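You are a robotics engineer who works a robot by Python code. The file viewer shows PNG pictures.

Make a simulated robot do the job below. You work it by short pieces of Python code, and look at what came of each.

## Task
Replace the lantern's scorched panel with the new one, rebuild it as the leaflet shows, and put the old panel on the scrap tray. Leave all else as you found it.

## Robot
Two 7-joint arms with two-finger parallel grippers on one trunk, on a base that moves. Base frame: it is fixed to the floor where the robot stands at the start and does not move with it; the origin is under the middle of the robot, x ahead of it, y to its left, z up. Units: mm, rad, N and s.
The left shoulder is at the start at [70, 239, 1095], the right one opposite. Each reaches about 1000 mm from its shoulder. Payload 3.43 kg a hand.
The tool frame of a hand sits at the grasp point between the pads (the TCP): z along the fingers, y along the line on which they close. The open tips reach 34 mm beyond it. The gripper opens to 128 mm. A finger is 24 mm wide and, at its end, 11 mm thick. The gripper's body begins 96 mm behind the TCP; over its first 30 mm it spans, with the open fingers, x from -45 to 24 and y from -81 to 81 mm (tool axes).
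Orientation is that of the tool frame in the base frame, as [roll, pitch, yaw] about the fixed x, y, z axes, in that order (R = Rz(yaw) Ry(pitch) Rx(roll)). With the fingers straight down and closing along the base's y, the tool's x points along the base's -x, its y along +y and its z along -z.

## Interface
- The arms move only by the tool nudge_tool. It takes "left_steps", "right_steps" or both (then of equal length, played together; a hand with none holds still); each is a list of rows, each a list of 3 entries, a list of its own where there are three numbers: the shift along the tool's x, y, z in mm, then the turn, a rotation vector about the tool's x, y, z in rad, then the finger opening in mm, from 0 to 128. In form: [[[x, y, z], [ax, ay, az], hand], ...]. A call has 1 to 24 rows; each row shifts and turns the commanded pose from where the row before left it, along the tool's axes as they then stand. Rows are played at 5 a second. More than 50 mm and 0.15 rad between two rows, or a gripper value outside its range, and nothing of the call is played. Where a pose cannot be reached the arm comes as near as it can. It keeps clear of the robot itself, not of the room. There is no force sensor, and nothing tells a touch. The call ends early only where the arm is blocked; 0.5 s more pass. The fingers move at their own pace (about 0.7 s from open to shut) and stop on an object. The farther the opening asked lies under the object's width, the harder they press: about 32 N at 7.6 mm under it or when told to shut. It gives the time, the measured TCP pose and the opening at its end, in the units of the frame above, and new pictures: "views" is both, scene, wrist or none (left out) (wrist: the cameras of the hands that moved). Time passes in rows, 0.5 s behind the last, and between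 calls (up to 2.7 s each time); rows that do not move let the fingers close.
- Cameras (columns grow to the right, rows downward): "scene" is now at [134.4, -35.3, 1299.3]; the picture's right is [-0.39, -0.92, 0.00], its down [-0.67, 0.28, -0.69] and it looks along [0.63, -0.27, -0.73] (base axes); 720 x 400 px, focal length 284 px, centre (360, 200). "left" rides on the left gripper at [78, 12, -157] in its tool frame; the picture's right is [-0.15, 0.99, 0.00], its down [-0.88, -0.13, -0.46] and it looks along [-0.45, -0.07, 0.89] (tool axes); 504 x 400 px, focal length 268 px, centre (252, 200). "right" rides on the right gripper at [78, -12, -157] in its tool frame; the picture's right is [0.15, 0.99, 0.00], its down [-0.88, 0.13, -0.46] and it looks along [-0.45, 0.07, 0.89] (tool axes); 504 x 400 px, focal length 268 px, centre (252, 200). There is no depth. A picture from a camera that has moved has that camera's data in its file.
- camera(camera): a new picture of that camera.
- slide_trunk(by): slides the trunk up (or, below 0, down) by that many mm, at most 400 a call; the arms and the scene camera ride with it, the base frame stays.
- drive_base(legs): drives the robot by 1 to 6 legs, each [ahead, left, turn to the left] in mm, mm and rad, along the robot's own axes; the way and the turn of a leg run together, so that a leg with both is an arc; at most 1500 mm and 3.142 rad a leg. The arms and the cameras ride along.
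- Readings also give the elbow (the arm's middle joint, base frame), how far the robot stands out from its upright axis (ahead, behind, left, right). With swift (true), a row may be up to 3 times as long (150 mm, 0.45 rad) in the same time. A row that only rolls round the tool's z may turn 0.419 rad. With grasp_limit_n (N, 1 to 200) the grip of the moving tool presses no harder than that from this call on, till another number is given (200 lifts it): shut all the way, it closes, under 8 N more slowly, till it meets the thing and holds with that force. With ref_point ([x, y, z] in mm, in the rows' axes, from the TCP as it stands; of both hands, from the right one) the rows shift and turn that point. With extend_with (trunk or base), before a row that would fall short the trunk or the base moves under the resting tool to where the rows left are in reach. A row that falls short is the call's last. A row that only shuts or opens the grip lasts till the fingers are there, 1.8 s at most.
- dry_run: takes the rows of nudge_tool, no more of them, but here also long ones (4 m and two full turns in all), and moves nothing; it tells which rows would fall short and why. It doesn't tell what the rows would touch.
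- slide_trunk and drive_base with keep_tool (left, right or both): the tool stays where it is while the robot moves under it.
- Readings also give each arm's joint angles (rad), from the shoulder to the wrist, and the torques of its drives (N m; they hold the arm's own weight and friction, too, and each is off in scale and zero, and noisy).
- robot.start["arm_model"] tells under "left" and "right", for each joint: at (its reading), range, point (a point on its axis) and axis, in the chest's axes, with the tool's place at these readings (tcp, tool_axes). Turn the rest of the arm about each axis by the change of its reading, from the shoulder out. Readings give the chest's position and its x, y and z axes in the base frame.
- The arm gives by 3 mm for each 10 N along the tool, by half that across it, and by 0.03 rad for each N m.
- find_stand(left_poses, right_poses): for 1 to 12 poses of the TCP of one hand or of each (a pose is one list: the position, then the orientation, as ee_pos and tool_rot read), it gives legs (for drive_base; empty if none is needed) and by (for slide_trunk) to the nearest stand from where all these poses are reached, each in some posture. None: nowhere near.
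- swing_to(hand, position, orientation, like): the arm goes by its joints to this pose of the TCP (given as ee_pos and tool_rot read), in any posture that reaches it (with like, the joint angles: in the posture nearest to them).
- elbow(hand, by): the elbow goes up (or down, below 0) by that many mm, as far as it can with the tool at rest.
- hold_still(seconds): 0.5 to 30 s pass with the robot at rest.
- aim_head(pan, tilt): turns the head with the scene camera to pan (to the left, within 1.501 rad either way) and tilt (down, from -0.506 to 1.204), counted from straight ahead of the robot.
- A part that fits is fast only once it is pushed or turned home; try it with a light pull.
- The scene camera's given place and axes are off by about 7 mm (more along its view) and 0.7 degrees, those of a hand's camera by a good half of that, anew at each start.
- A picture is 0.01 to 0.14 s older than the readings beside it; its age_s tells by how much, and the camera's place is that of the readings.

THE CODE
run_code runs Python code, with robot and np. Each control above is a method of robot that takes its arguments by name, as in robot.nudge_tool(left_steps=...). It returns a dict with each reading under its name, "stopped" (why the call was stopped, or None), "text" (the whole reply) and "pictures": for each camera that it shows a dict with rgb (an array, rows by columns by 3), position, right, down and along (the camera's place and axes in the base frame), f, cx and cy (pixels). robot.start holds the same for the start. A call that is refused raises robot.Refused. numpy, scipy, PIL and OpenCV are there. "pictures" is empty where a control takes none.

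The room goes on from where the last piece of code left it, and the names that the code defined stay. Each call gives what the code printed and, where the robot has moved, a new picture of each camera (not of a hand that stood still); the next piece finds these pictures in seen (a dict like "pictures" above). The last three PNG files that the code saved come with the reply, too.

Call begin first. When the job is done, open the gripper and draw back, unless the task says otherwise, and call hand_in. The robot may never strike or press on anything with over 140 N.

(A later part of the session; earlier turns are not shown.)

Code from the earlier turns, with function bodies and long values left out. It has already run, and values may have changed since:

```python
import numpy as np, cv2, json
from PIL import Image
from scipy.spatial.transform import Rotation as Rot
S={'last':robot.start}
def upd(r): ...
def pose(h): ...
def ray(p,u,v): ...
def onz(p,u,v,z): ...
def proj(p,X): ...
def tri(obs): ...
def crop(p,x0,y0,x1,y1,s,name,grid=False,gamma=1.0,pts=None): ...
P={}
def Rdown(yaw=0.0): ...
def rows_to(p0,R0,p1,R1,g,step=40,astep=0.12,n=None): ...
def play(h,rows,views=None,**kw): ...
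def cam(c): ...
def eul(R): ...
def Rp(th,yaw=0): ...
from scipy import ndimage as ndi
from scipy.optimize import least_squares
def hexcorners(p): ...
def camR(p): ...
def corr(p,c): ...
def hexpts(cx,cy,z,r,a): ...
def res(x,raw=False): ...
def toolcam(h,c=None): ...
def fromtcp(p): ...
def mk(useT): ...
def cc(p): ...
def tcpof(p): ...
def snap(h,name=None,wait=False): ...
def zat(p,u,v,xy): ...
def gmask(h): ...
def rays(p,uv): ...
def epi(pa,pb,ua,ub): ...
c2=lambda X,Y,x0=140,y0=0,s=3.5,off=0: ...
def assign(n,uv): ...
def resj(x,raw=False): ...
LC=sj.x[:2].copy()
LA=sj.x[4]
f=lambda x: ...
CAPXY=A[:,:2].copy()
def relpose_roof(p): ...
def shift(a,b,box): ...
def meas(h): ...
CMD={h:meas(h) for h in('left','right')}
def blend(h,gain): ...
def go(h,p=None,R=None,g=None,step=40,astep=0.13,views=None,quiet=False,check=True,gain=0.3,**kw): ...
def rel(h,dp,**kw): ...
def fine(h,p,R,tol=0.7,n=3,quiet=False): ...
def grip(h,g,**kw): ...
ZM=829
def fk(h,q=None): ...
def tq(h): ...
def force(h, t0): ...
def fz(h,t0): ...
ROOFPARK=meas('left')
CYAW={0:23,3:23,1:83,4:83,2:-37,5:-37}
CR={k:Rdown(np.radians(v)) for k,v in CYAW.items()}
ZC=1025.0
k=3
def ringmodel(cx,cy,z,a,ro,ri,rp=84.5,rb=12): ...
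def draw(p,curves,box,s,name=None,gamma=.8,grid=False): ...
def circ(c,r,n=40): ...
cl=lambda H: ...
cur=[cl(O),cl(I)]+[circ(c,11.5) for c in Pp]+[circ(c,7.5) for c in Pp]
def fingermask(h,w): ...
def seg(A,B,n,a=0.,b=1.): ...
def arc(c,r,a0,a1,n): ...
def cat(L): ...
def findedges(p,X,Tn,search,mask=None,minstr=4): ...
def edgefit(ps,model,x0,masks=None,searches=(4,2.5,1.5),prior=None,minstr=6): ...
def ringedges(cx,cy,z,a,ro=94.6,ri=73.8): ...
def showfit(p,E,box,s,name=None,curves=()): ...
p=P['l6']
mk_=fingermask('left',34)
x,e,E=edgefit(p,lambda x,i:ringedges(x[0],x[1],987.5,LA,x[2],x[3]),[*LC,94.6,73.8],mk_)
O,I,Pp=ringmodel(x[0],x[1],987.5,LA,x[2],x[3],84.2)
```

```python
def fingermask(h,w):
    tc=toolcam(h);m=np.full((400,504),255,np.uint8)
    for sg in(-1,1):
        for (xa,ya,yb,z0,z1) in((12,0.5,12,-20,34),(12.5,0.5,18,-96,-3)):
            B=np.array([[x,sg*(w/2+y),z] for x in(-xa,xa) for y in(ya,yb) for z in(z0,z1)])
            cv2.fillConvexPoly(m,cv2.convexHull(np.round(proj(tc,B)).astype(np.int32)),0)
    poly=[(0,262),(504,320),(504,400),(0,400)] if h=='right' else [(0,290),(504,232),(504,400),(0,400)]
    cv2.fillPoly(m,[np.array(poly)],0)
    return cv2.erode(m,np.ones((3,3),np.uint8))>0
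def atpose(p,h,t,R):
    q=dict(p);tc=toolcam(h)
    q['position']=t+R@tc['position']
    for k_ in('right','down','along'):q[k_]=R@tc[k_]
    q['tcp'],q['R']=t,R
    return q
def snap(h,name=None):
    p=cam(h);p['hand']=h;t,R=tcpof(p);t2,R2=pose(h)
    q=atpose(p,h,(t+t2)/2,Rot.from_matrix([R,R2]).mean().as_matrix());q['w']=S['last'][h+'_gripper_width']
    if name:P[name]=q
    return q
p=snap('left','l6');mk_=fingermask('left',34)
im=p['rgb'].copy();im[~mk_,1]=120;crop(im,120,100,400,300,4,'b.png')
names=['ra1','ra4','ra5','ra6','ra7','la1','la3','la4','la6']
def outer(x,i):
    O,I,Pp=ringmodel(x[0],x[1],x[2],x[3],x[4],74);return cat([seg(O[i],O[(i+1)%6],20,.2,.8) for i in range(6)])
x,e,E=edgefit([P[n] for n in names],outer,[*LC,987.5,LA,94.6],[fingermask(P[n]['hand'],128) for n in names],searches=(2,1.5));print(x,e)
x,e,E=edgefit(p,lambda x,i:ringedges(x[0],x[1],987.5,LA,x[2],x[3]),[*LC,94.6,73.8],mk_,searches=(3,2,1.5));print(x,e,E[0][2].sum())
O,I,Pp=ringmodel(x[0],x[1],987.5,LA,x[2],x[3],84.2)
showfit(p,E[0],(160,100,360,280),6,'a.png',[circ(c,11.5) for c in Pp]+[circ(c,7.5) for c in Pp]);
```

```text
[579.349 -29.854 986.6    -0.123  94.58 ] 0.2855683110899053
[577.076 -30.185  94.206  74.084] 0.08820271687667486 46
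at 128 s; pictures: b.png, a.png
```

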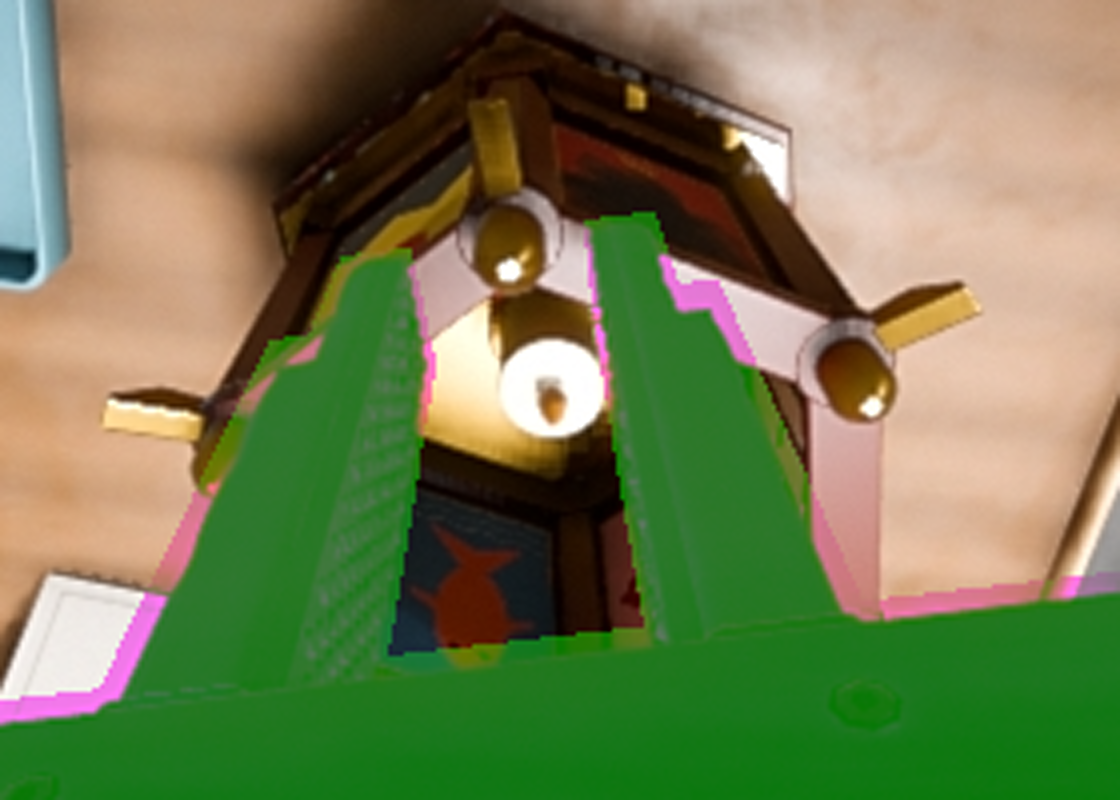

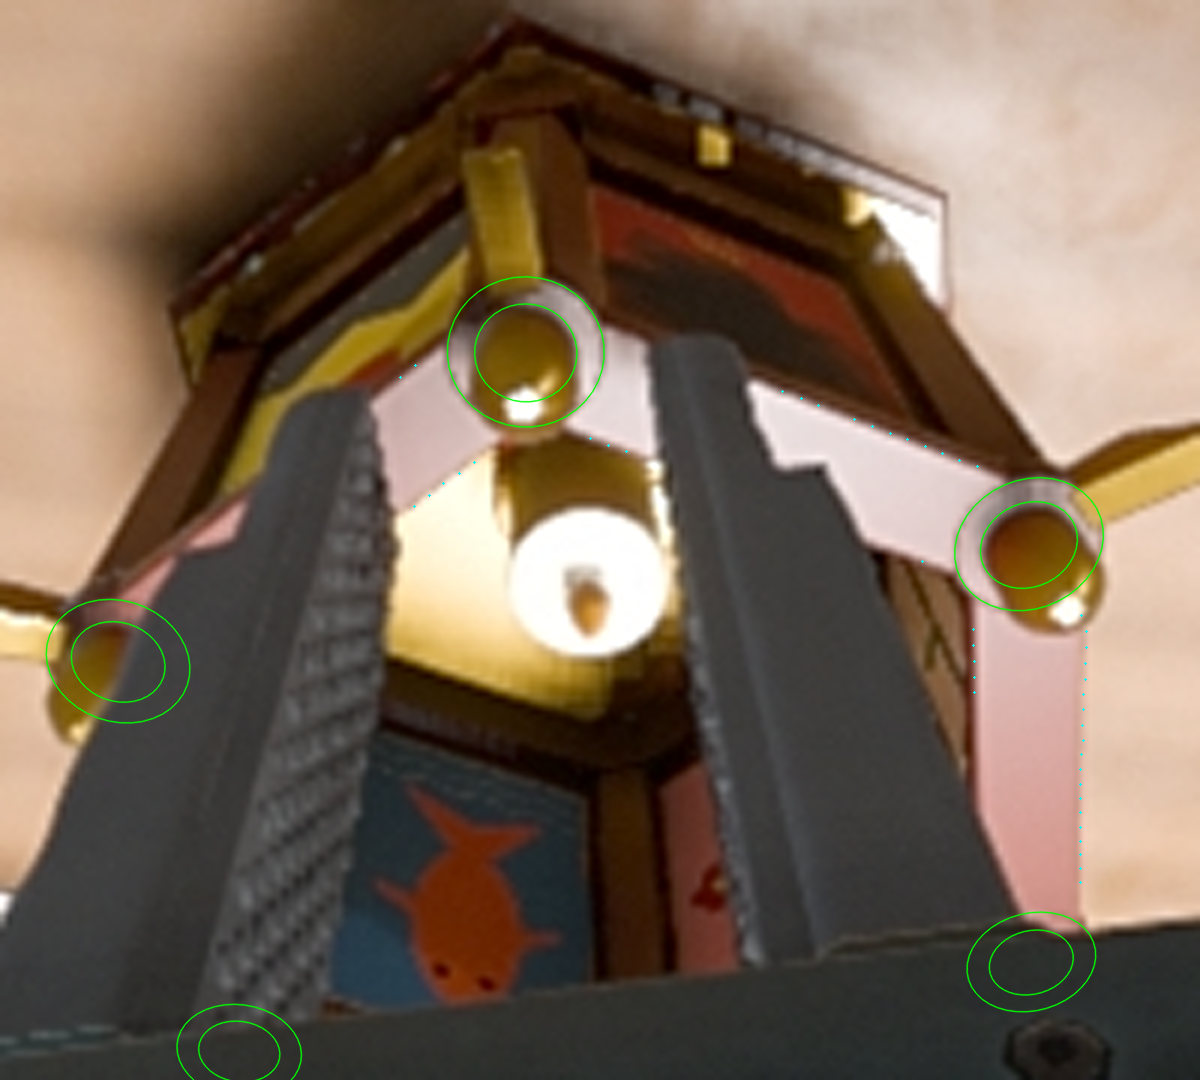

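```python
ZR=987.2;RP=84.2
def ringfit(p,c0=None,a=None,search=(3.5,2,1.5)):
    c0=LC if c0 is None else c0;a=LA if a is None else a
    x,e,E=edgefit(p,lambda x,i:ringedges(x[0],x[1],ZR,a,94.4,74.0),c0,fingermask(p['hand'],p.get('w',128)),searches=search)
    return x,e,E
def pins(c,a=None): return hexpts(c[0],c[1],ZR,RP,(LA if a is None else a)+np.pi/6)
def capoff(p,k):
    x,e,E=ringfit(p);X=pins(x)[k]
    o=p['R'].T@(X-p['tcp'])
    print('ring',x.round(2),'e',round(e,2),'n',E[0][2].sum(),'pin foot in tool',o.round(2))
    return o,x,E
k=3
o,x,E=capoff(p,k)
go('left',[*pins(x)[k][:2],ZC],CR[k],step=10,gain=0.5)
for i in range(3):
    p=snap('left');o,x,E=capoff(p,k)
    if abs(o[1])<0.45 and abs(o[0])<1:break
    rel('left',p['R']@[o[0],o[1],0])
P['l_cap3']=p;q0=snap('right','r9')
a=showfit(p,E[0],(190,110,310,230),7,None,[circ(c,11.5) for c in pins(x)]+[circ(c,7.5) for c in pins(x)])
Image.fromarray(np.hstack([a,crop(q0,145,40,265,160,7,None,gamma=.7)])).save('a.png')
```

```text
ring [577.26 -30.15] e 0.14 n 45 pin foot in tool [ 1.56  0.65 67.16]
left at [ 500.3  -63.7 1026.9] err [ 0.6 -0.8  1.9] rot [5 0 2] w 34.3
ring [578.22 -30.14] e 0.16 n 32 pin foot in tool [-0.55  0.37 39.65]
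at 129 s; pictures: scene, left, a.png
```

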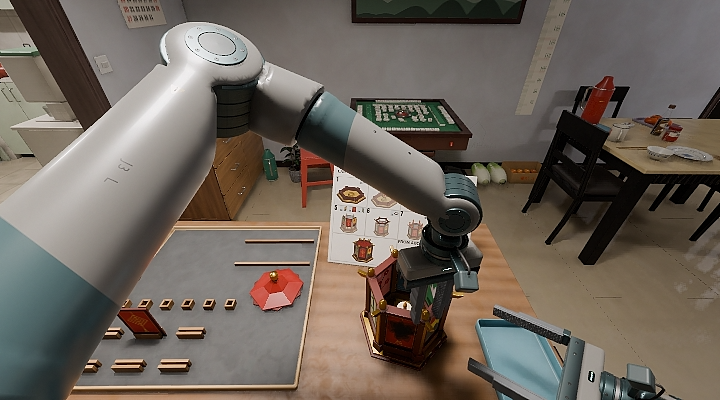

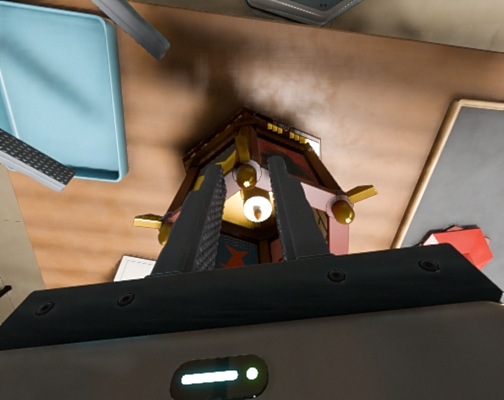

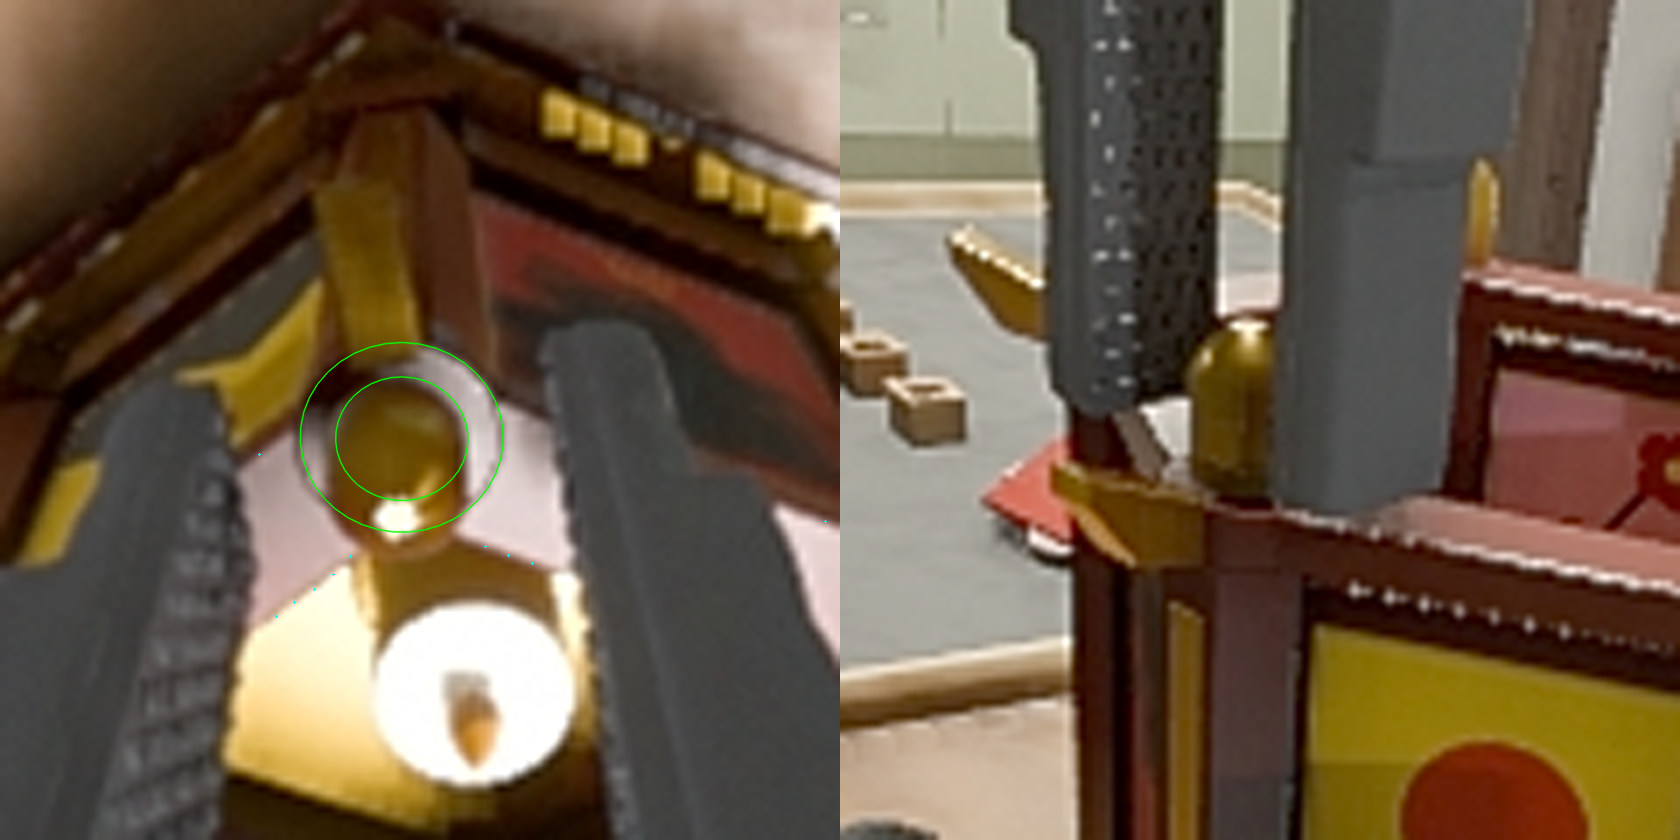

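```python
rel('left',[0,0,-2.2])
q0=snap('right','r9')
t0=tq('left')
grip('left',0,grasp_limit_n=25)
CG={};CG[3]=meas('left');p=snap('left','l_cap3g');o,x,E=capoff(p,3)
print(force('left',t0))
LB=(200,150,300,230)
for i in range(6):
    rel('left',[0,0,1.2]);q=snap('right');sh=shift(q0,q,LB)[0]
    print(force('left',t0),sh)
    if np.abs(sh).max()>1.2:break
Image.fromarray(np.hstack([crop(q0,145,40,345,260,4,None,gamma=.7),crop(q,145,40,345,260,4,None,gamma=.7)])).save('a.png')
```

```text
left at [ 500.   -63.4 1025.1] err [ 0.  -0.   1.4] rot [ 3 -1  0] w 34.3
left width 15.4 pos [500.0, -63.8, 1025.4]
ring [578.25 -29.53] e 0.09 n 56 pin foot in tool [-1.14  0.75 38.25]
[0.637 0.68  1.43 ]
left at [ 499.9  -63.4 1025.4] err [-0.1 -0.   0.5] rot [0 1 0] w 15.1
[ 1.101 -0.598 -2.269] [ 0.058 -0.076]
left at [ 500.8  -63.1 1025.4] err [ 0.8  0.3 -0.7] rot [-1  2  1] w 15.1
[ 1.365 -1.398 -4.441] [-0.04  -0.293]
left at [ 500.3  -63.5 1026.7] err [ 0.3 -0.1 -0.6] rot [0 2 1] w 15.1
[ 1.355 -0.872 -6.058] [ 0.312 -0.847]
left at [ 501.4  -63.8 1028.3] err [ 1.4 -0.5 -0.2] rot [1 1 1] w 15.1
[ 0.965 -0.901 -5.487] [ 0.558 -1.371]
at 132 s; pictures: scene, left, a.png
```

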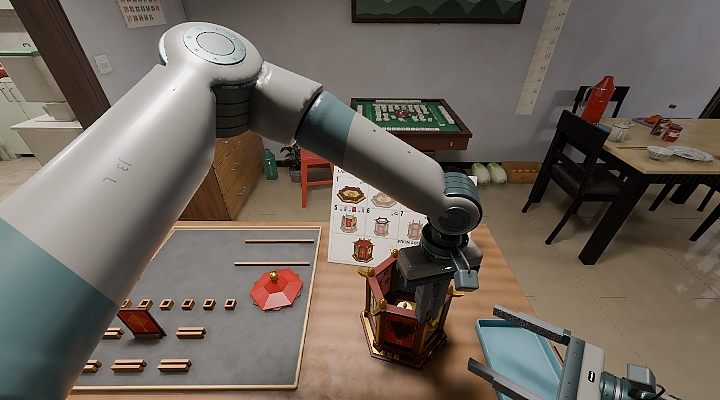

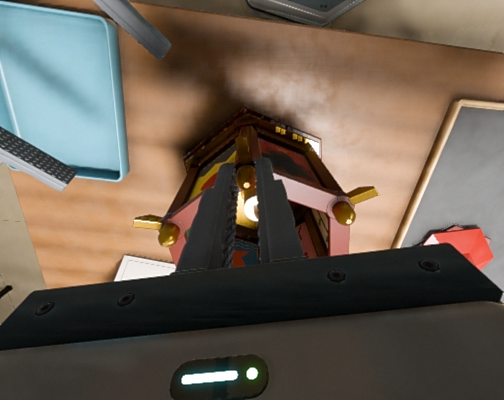

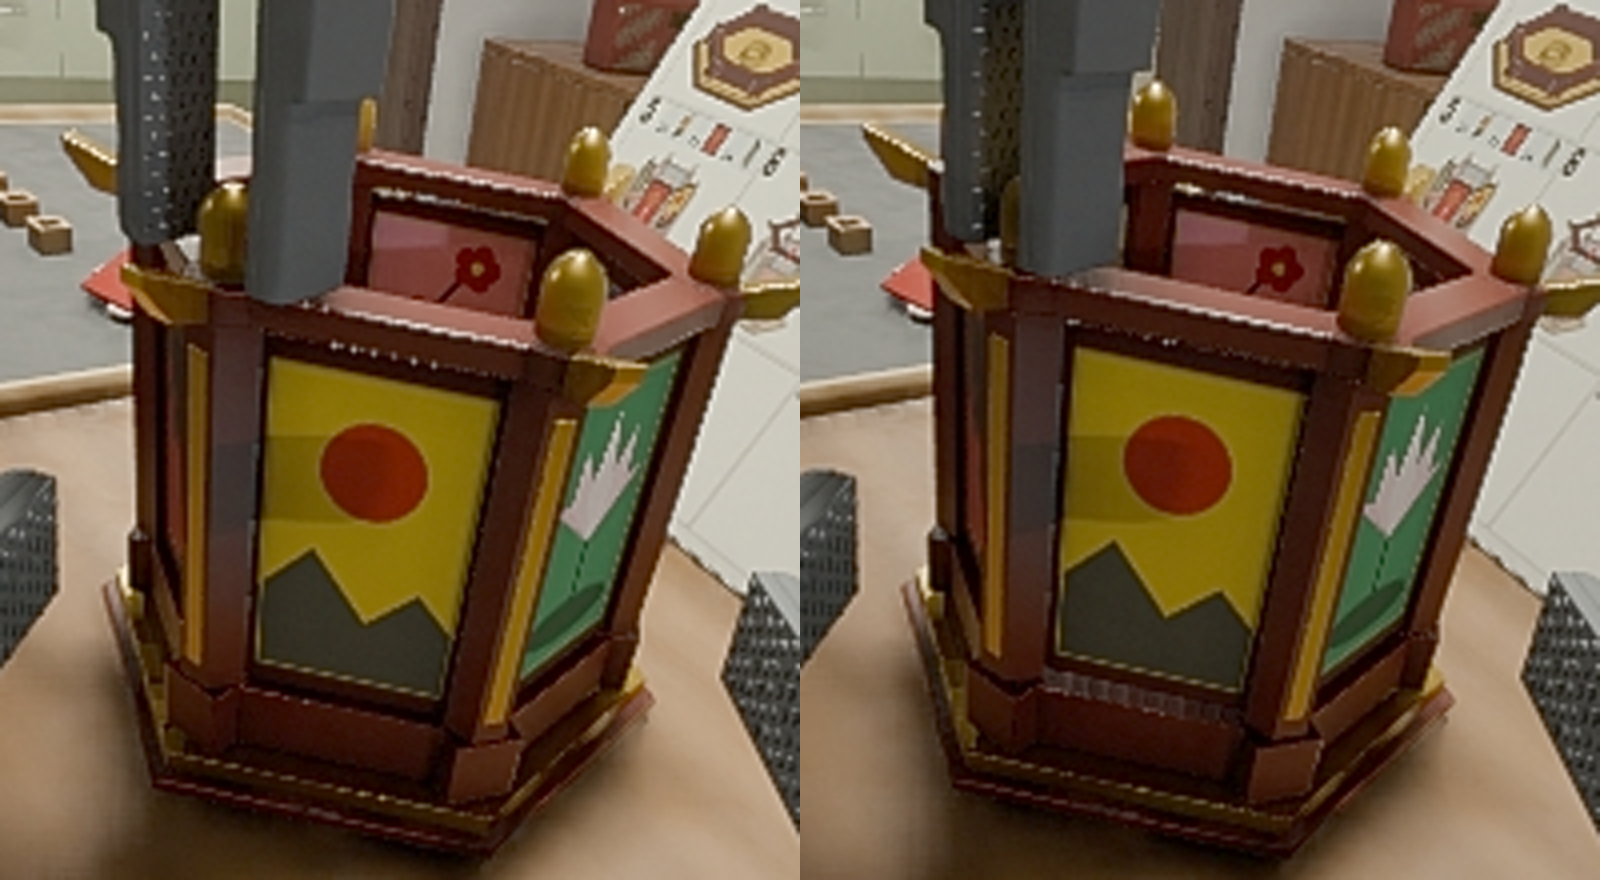

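```python
rel('left',[0,0,-5.2],step=1.3)
print(force('left',t0))
grip('left',28)
q=snap('right');print(shift(q0,q,LB))
p=snap('left');o,x,E=capoff(p,3)
def Rh(psi,el): return Rp(-(np.pi/2-np.radians(el)),np.radians(psi)-np.pi)
TIPC=np.array([-11.5,0,34.])
def barpt(k,s=0.5,c=None):
    Pp=pins(LC if c is None else c);return Pp[k%6]*(1-s)+Pp[(k+1)%6]*s
Rr=Rh(53,28);B=barpt(3)
Tt=B-Rr@TIPC;print(B,Tt,Rr[:,2],Rr[:,0])
go('right',CMD['right'][0]+[0,0,40],g=0)
go('right',Tt+[0,0,25]-Rr[:,2]*40,Rr)
q=snap('right','r10');print(S['last']['right_joint angles'],S['last']['right_elbow'])
```

```text
left at [ 500.1  -63.7 1024.8] err [ 0.1 -0.4  1.4] rot [3 2 0] w 15.1
[ 0.567 -0.304 -0.793]
left width 28.1 pos [501.7, -63.5, 1023.8]
(array([-0.105,  0.119]), 0.9983993490870847)
ring [578.19 -29.67] e 0.09 n 41 pin foot in tool [-0.37  0.53 36.35]
[535.436 -87.719 987.2  ] [ 520.619 -107.383 1013.316] [ 0.531  0.705 -0.469] [0.283 0.375 0.883]
right at [ 479.4 -203.1 1015.9] err [0.4 0.8 1.3] rot [2 0 1] w 0.2
right at [ 498.4 -134.7 1057.1] err [-1.   0.9  0. ] rot [-1 -2 -2] w 0.2
[1.173, 1.154, -1.497, 2.485, 0.55, -0.588, -2.34] [258.1, -618.0, 1199.5]
at 137 s; pictures: scene, right, left
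```

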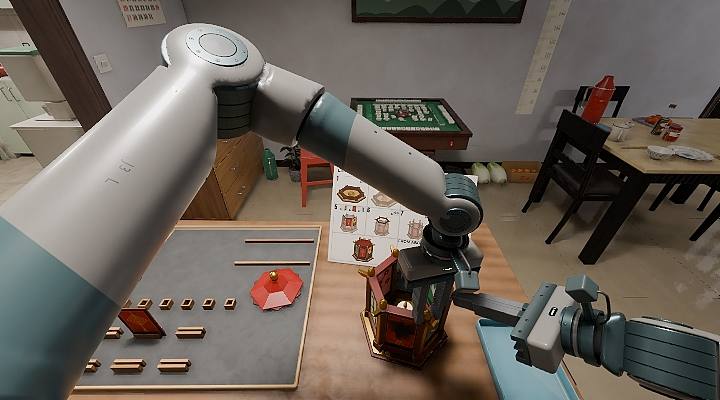

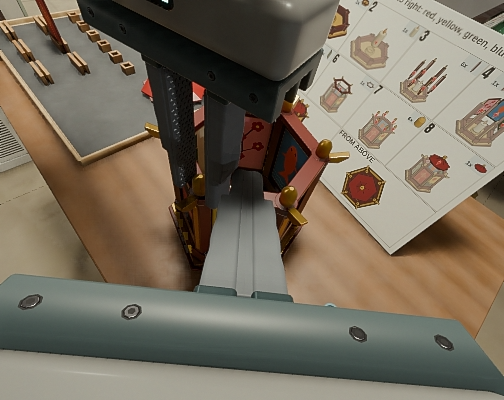

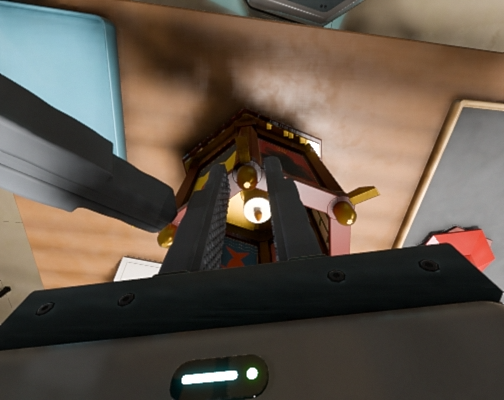

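```python
def tqavg(h,n=3):
    L=[tq(h)]
    for i in range(n-1): upd(robot.hold_still(seconds=0.5));L.append(tq(h))
    return np.mean(L,0)
def press(h,F,maxd,step=1.0,verbose=True):
    t0=tqavg(h,2);z0=CMD[h][0][2];out=[]
    for i in range(int(maxd/step)):
        rel(h,[0,0,-step],quiet=True);f=fz(h,t0);out.append((round(float(CMD[h][0][2]),1),round(float(pose(h)[0][2]),1),round(f,1)))
        if f>F:break
    if verbose:print(out,force(h,t0))
    return t0,f
B=barpt(3,0.58,[578.8,-29.6]);Tt=B-Rr@TIPC
go('right',Tt+[0,0,20],Rr,step=12,gain=.7)
go('right',Tt+[0,0,6],Rr,step=5,gain=.7)
rel('right',[0,0,-1.5])
q=snap('right');p=snap('left')
Image.fromarray(np.hstack([crop(q,150,100,350,300,4,None,gamma=.7),crop(p,100,100,300,300,4,None,gamma=.7)])).save('a.png')
tr0,f=press('right',14,14)
```

```text
right at [ 525.8 -110.9 1034.1] err [0.4 0.6 0.8] rot [ 0 -3 -1] w 0.2
right at [ 525.4 -111.5 1019.4] err [-0.   0.   0.1] rot [ 2 -3  0] w 0.2
right at [ 525.2 -111.1 1016.9] err [-0.2  0.4 -1. ] rot [-1 -1 -1] w 0.2
[(1016.9, 1015.6, -0.1), (1015.9, 1015.0, -0.1), (1014.9, 1013.5, 0.1), (1013.9, 1012.9, -0.3), (1012.9, 1012.8, 0.8), (1011.9, 1012.6, 4.0), (1010.9, 1012.5, 6.6), (1009.9, 1012.8, 7.9), (1008.9, 1012.7, 9.9), (1007.9, 1012.6, 12.3), (1006.9, 1012.5, 14.2)] [-0.248  0.16  14.138]
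at 146 s; pictures: scene, right, a.png
```

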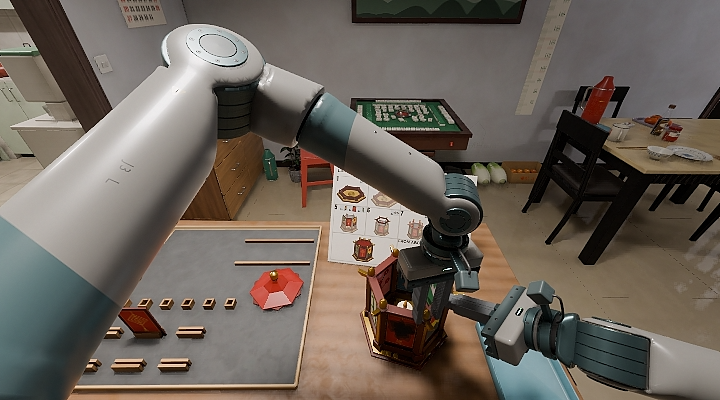

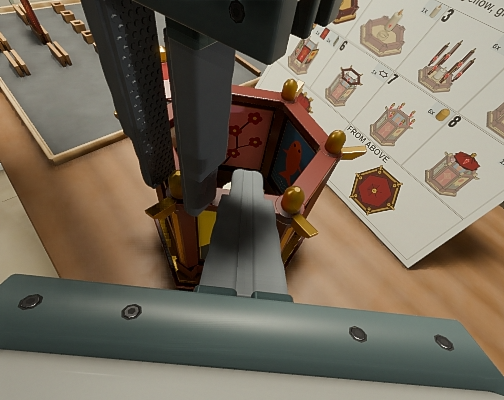

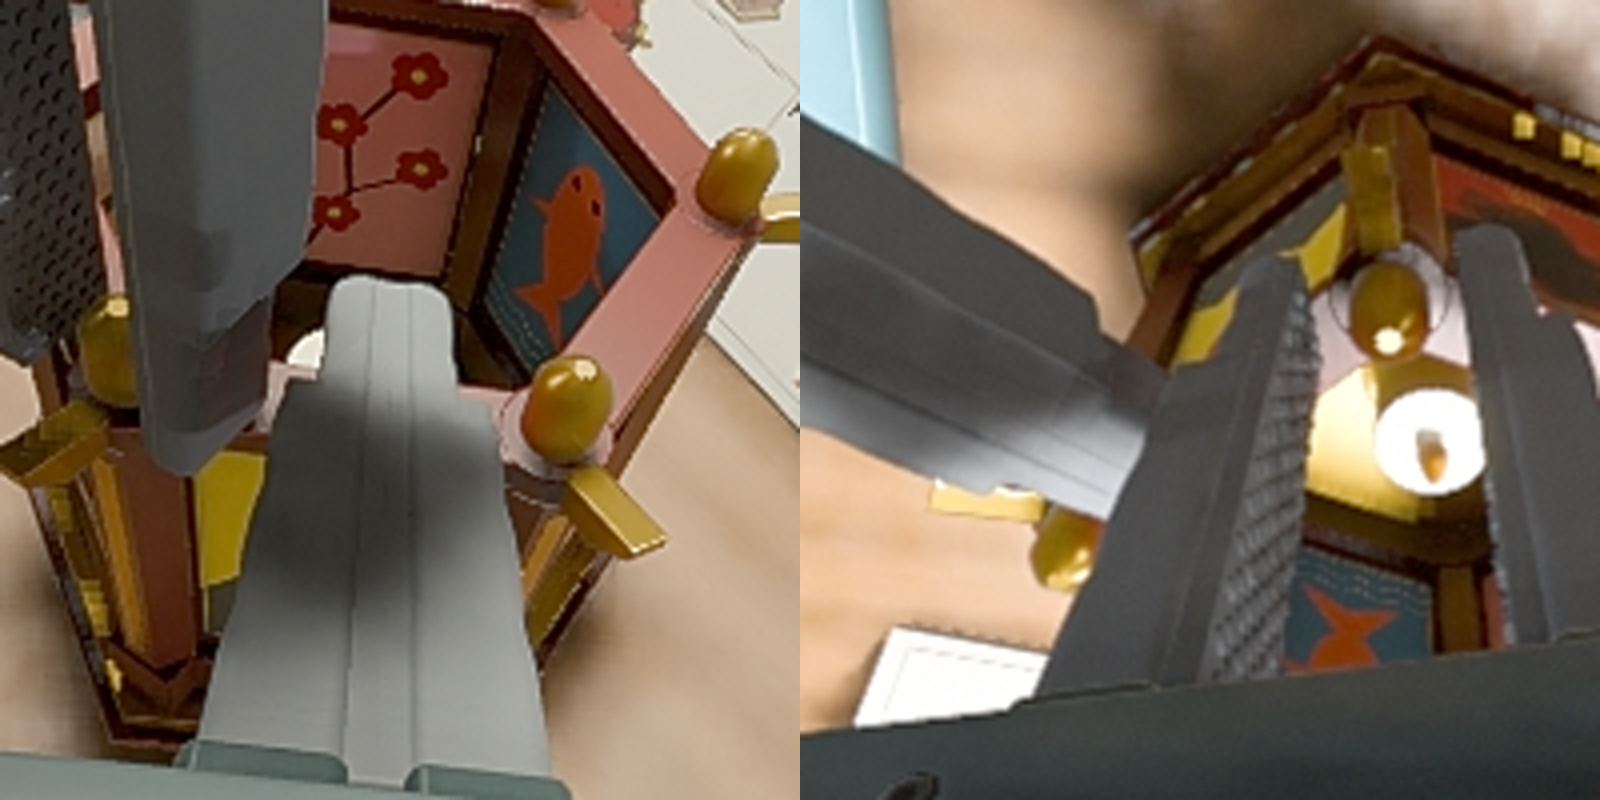

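```python
p=snap('left');o,x,E=capoff(p,3)
t0=tqavg('left',2)
grip('left',0,grasp_limit_n=32)
CG[3]=meas('left');p=snap('left','l_cap3g');o,x,E=capoff(p,3)
q0=snap('right');LB2=(290,110,340,215)
for i in range(10):
    rel('left',[0,0,1.0],quiet=True);q=snap('right');sh=shift(q0,q,LB2)[0]
    f=force('left',t0)
    print(CMD['left'][0][2].round(1),pose('left')[0],f.round(1),sh.round(1),'R',pose('right')[0][2],round(fz('right',tr0),1))
    if np.abs(sh).max()>1.5 or f[2]<-22:break
p=snap('left')
Image.fromarray(np.hstack([crop(q,130,100,330,300,4,None,gamma=.7),crop(p,150,100,350,300,4,None,gamma=.7)])).save('a.png')
```

```text
ring [578.18 -29.74] e 0.1 n 40 pin foot in tool [-0.75  0.45 36.58]
left width 14.8 pos [501.6, -63.3, 1024.1]
ring [578.78 -29.88] e 0.13 n 50 pin foot in tool [-0.73  0.5  36.72]
1024.3 [ 501.6  -63.3 1024.1] [-0.9  0.2 -1.2] [-0.  0.] R 1012.5 15.1
1025.3 [ 501.7  -63.2 1024.2] [-0.8 -0.8 -4.3] [0. 0.] R 1012.5 15.2
1026.3 [ 501.8  -63.2 1024.2] [-1.  -0.8 -6.6] [0.1 0. ] R 1012.5 15.6
1027.3 [ 502.6  -63.  1027.4] [ 0.6 -0.4 -1.5] [-0.  -0.1] R 1012.5 14.8
1028.3 [ 502.7  -62.9 1027.7] [-0.4 -0.2 -0.7] [-0.1 -0.1] R 1012.5 15.0
1029.3 [ 502.2  -63.1 1028.8] [-1.1 -0.3 -2.4] [-0.1 -0. ] R 1012.5 15.1
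1030.3 [ 501.6  -63.6 1030.7] [-0.1 -0.1 -1.6] [-0.1 -0. ] R 1012.5 15.2
1031.3 [ 501.3  -63.6 1032.6] [-0.4 -0.1 -0.3] [-0.1 -0.1] R 1012.5 15.2
1032.3 [ 501.2  -63.4 1032.3] [-0.1 -0.3 -1. ] [-0.1 -0. ] R 1012.5 15.4
1033.3 [ 500.3  -62.8 1032.9] [ 0.6 -0.2 -1.2] [-0.1 -0.1] R 1012.5 15.1
at 152 s; pictures: scene, left, a.png
```

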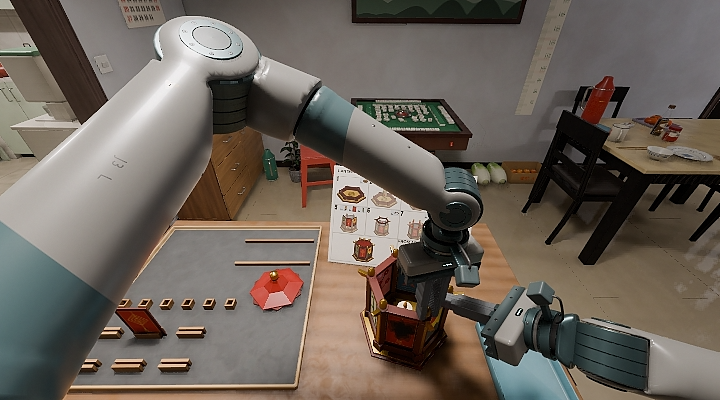

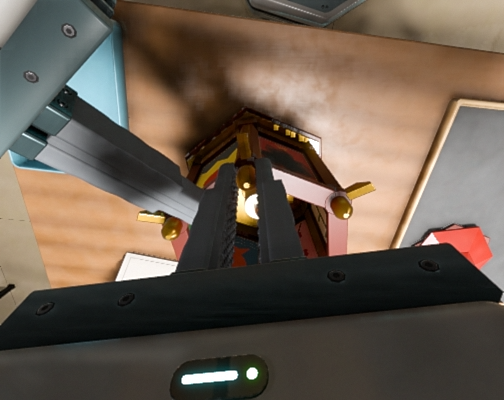

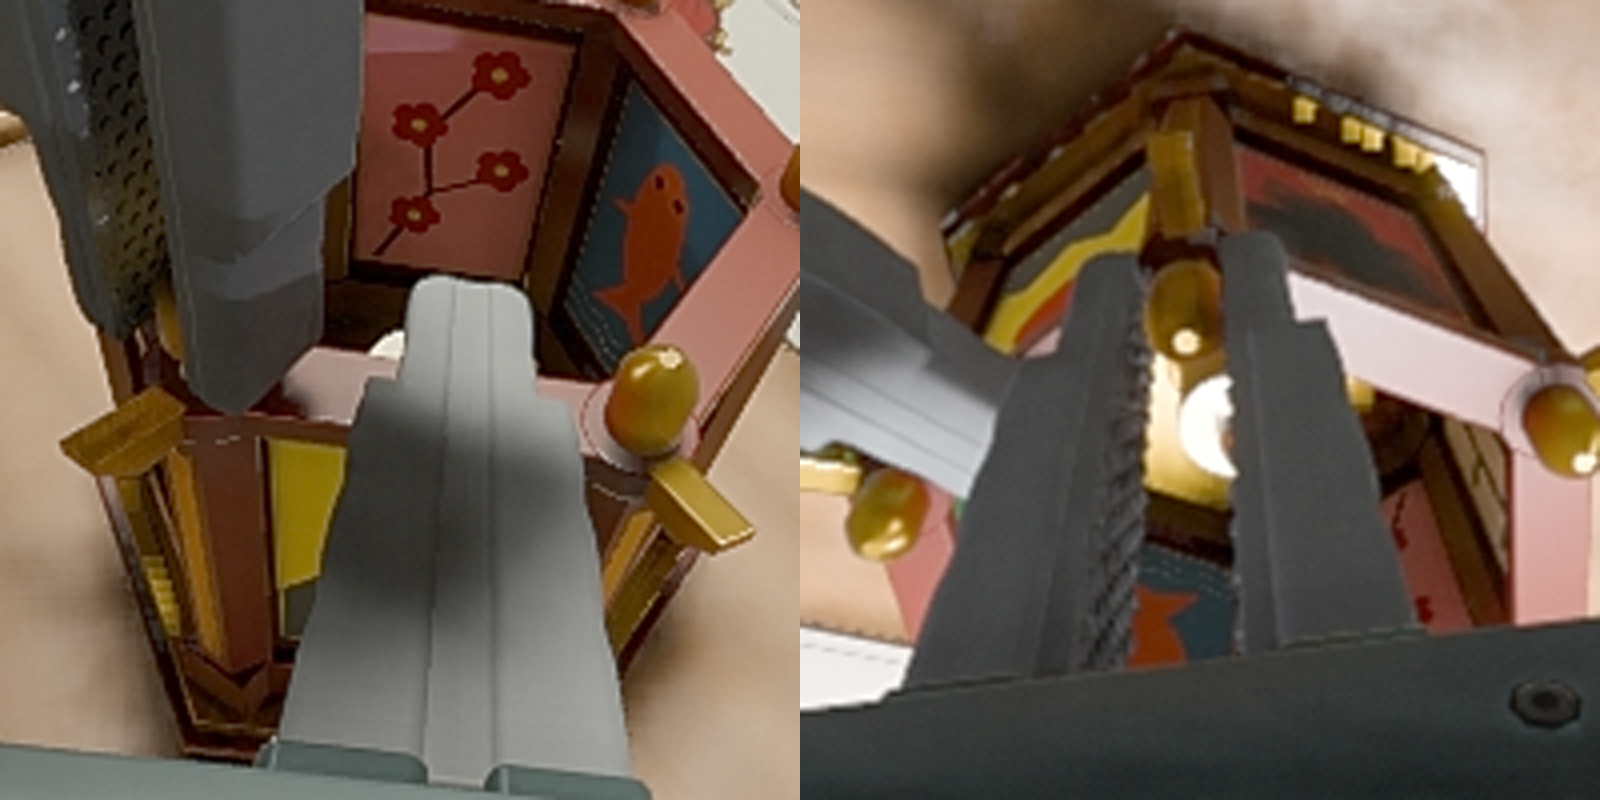

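```python
rel('left',[0,0,14],step=4)
p1=snap('left','l_cap3h');q1=snap('right')
rel('left',[0,0,40],step=15)
p2=snap('left','l_cap3hh');q2=snap('right','r_pin3')
Image.fromarray(np.vstack([np.hstack([crop(q1,130,120,260,240,6,None,gamma=.7),crop(p1,180,110,310,230,6,None,gamma=.7)]),np.hstack([crop(q2,130,120,260,240,6,None,gamma=.7),crop(p2,180,110,310,230,6,None,gamma=.7)])])).save('a.png')
PARK={3:(445,255),4:(447,320),5:(449,385),0:(505,262),1:(503,327),2:(500,392)}
def parkcap(k):
    go('left',[*CMD['left'][0][:2],1110],quiet=True)
    go('left',[*PARK[k],1090],CR[k],quiet=True)
    zt=ZM+(CG[k][0][2]-ZR)
    go('left',[*PARK[k],zt+25],CR[k],gain=.7,quiet=True)
    go('left',[*PARK[k],zt+4],CR[k],step=8,gain=.7,quiet=True)
    t0,f=press('left',2.5,10)
    return f
parkcap(3)
p=snap('left');crop(p,150,100,350,300,4,'b.png')
```

```text
left at [ 500.5  -63.9 1047. ] err [ 0.5 -0.5 -0.3] rot [-4  1  0] w 14.8
left at [ 500.5  -63.4 1087.9] err [ 0.5 -0.   0.6] rot [-4  1  1] w 14.8
[(868.5, 870.7, 0.4), (867.5, 868.2, 0.6), (866.5, 867.1, 0.1), (865.5, 865.9, 0.3), (864.5, 865.7, 0.5), (863.5, 864.2, 0.4), (862.5, 864.0, 1.8), (861.5, 863.2, 1.1), (860.5, 863.2, 2.6)] [-1.453  0.147  3.905]
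at 165 s; pictures: scene, left, a.png, b.png
```

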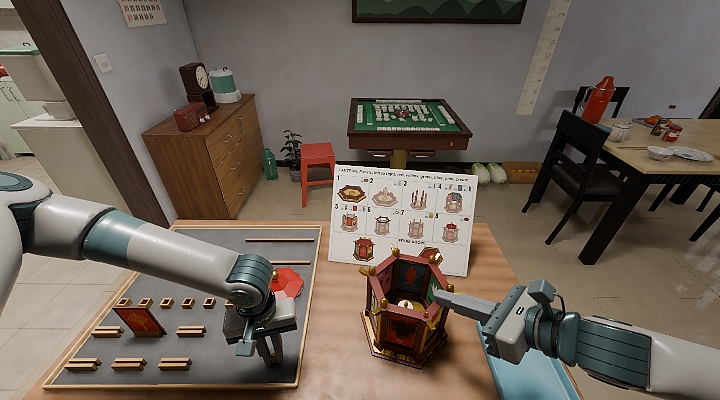

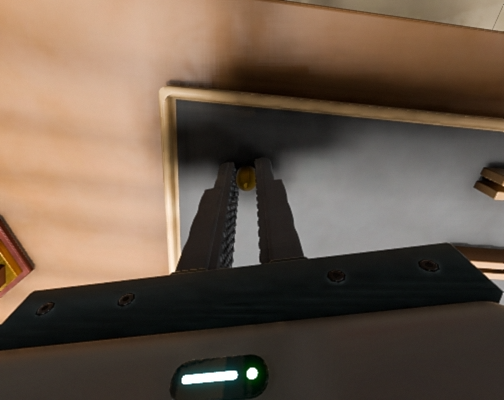

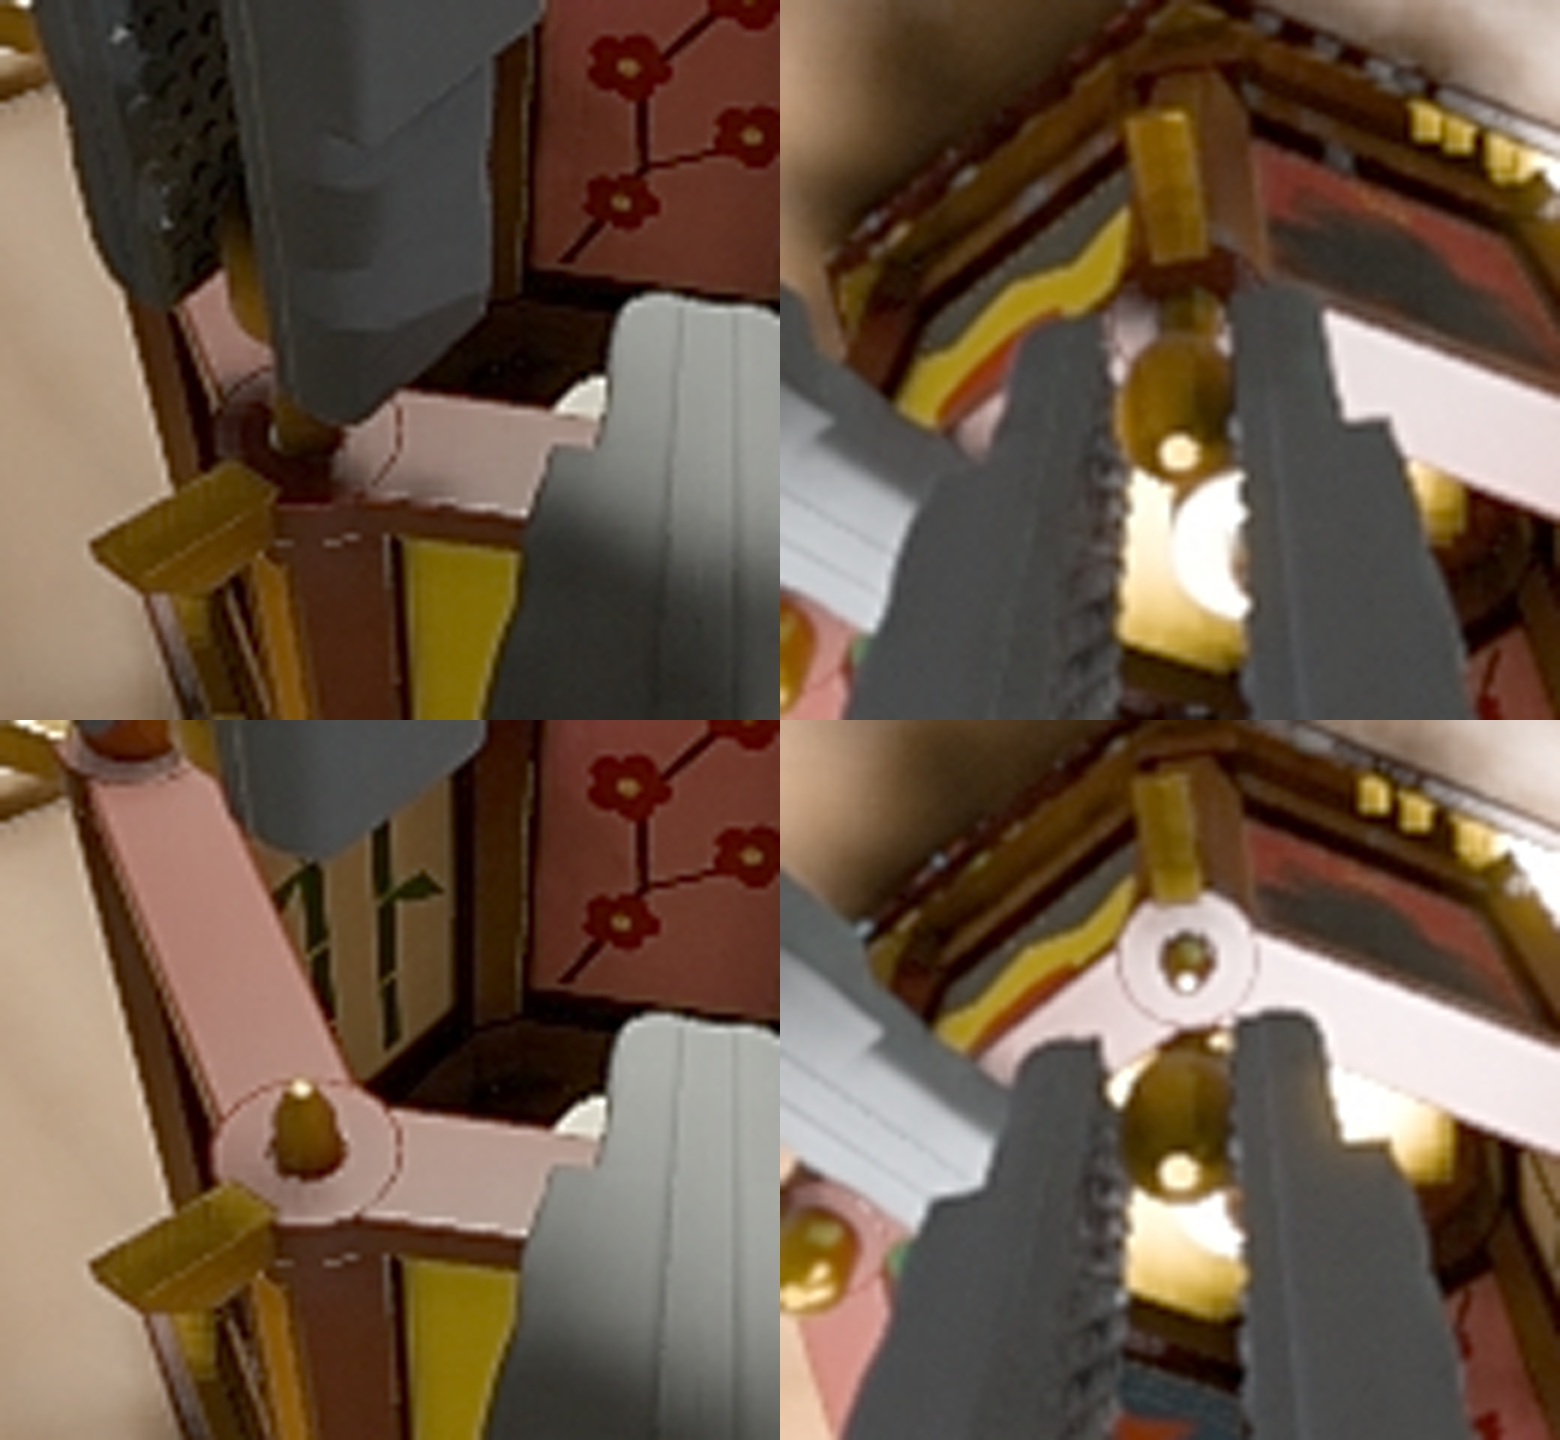

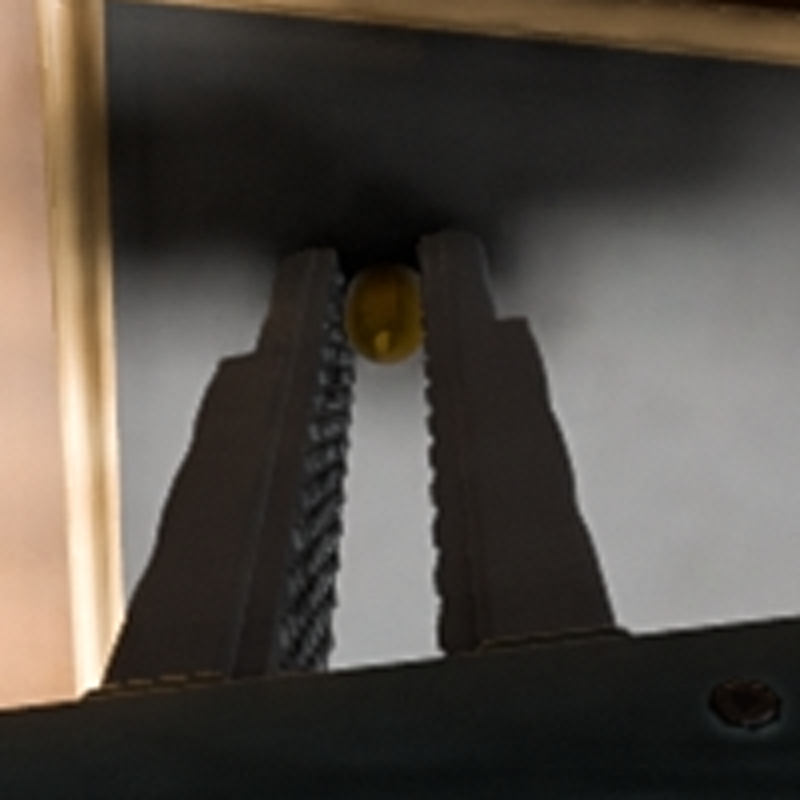

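```python
CP={}
def releasecap(k):
    rel('left',[0,0,1.5],quiet=True)
    CP[k]=meas('left')
    grip('left',30)
    P['l_park%d'%k]=snap('left')
    rel('left',[0,0,35],step=10,quiet=True)
    P['l_parkh%d'%k]=snap('left')
    go('left',[*PARK[k],1100],quiet=True)
releasecap(3); ZM=827
def hold(k,s,psi,el,F,c=(578.8,-29.6),via=None):
    Rr=Rh(psi,el);Tt=barpt(k,s,c)-Rr@TIPC
    go('right',Tt+[0,0,35],Rr,step=25,gain=.7)
    go('right',Tt+[0,0,5],Rr,step=8,gain=.7)
    rel('right',[0,0,-1.5],quiet=True)
    return press('right',F,18)
def unhold(h=40):
    rel('right',[0,0,12],step=3,quiet=True);rel('right',[0,0,h-12],step=15,gain=.7)
unhold()
tr0,f=hold(3,0.42,53,16,19)
print(S['last']['right_joint angles'])
crop(P['l_parkh3'],150,100,350,300,4,'b.png');
```

```text
left width 29.7 pos [444.5, 254.6, 862.8]
right at [ 523.8 -110.7 1046.7] err [-1.6  0.8 -0.1] rot [-2  2  1] w 0.2
right at [ 513.7 -107.6 1041.8] err [ 1.9 -0.3 -0.8] rot [-2  5  2] w 0.2
right at [ 511.7 -107.2 1012. ] err [ 0.   0.1 -0.7] rot [ 0 -2  2] w 0.2
[(1009.7, 1011.3, -0.1), (1008.7, 1009.9, 0.2), (1007.7, 1007.5, 0.2), (1006.7, 1007.2, 1.1), (1005.7, 1007.1, 3.3), (1004.7, 1007.9, 6.2), (1003.7, 1007.7, 10.6), (1002.7, 1007.3, 12.0), (1001.7, 1007.2, 13.9), (1000.7, 1007.1, 15.7), (999.7, 1006.9, 18.2), (998.7, 1006.8, 20.0)] [ 3.451  5.301 18.278]
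[0.716, 1.049, -1.26, 2.334, 0.014, -0.365, -2.145]
at 181 s; pictures: scene, right, left, b.png
```

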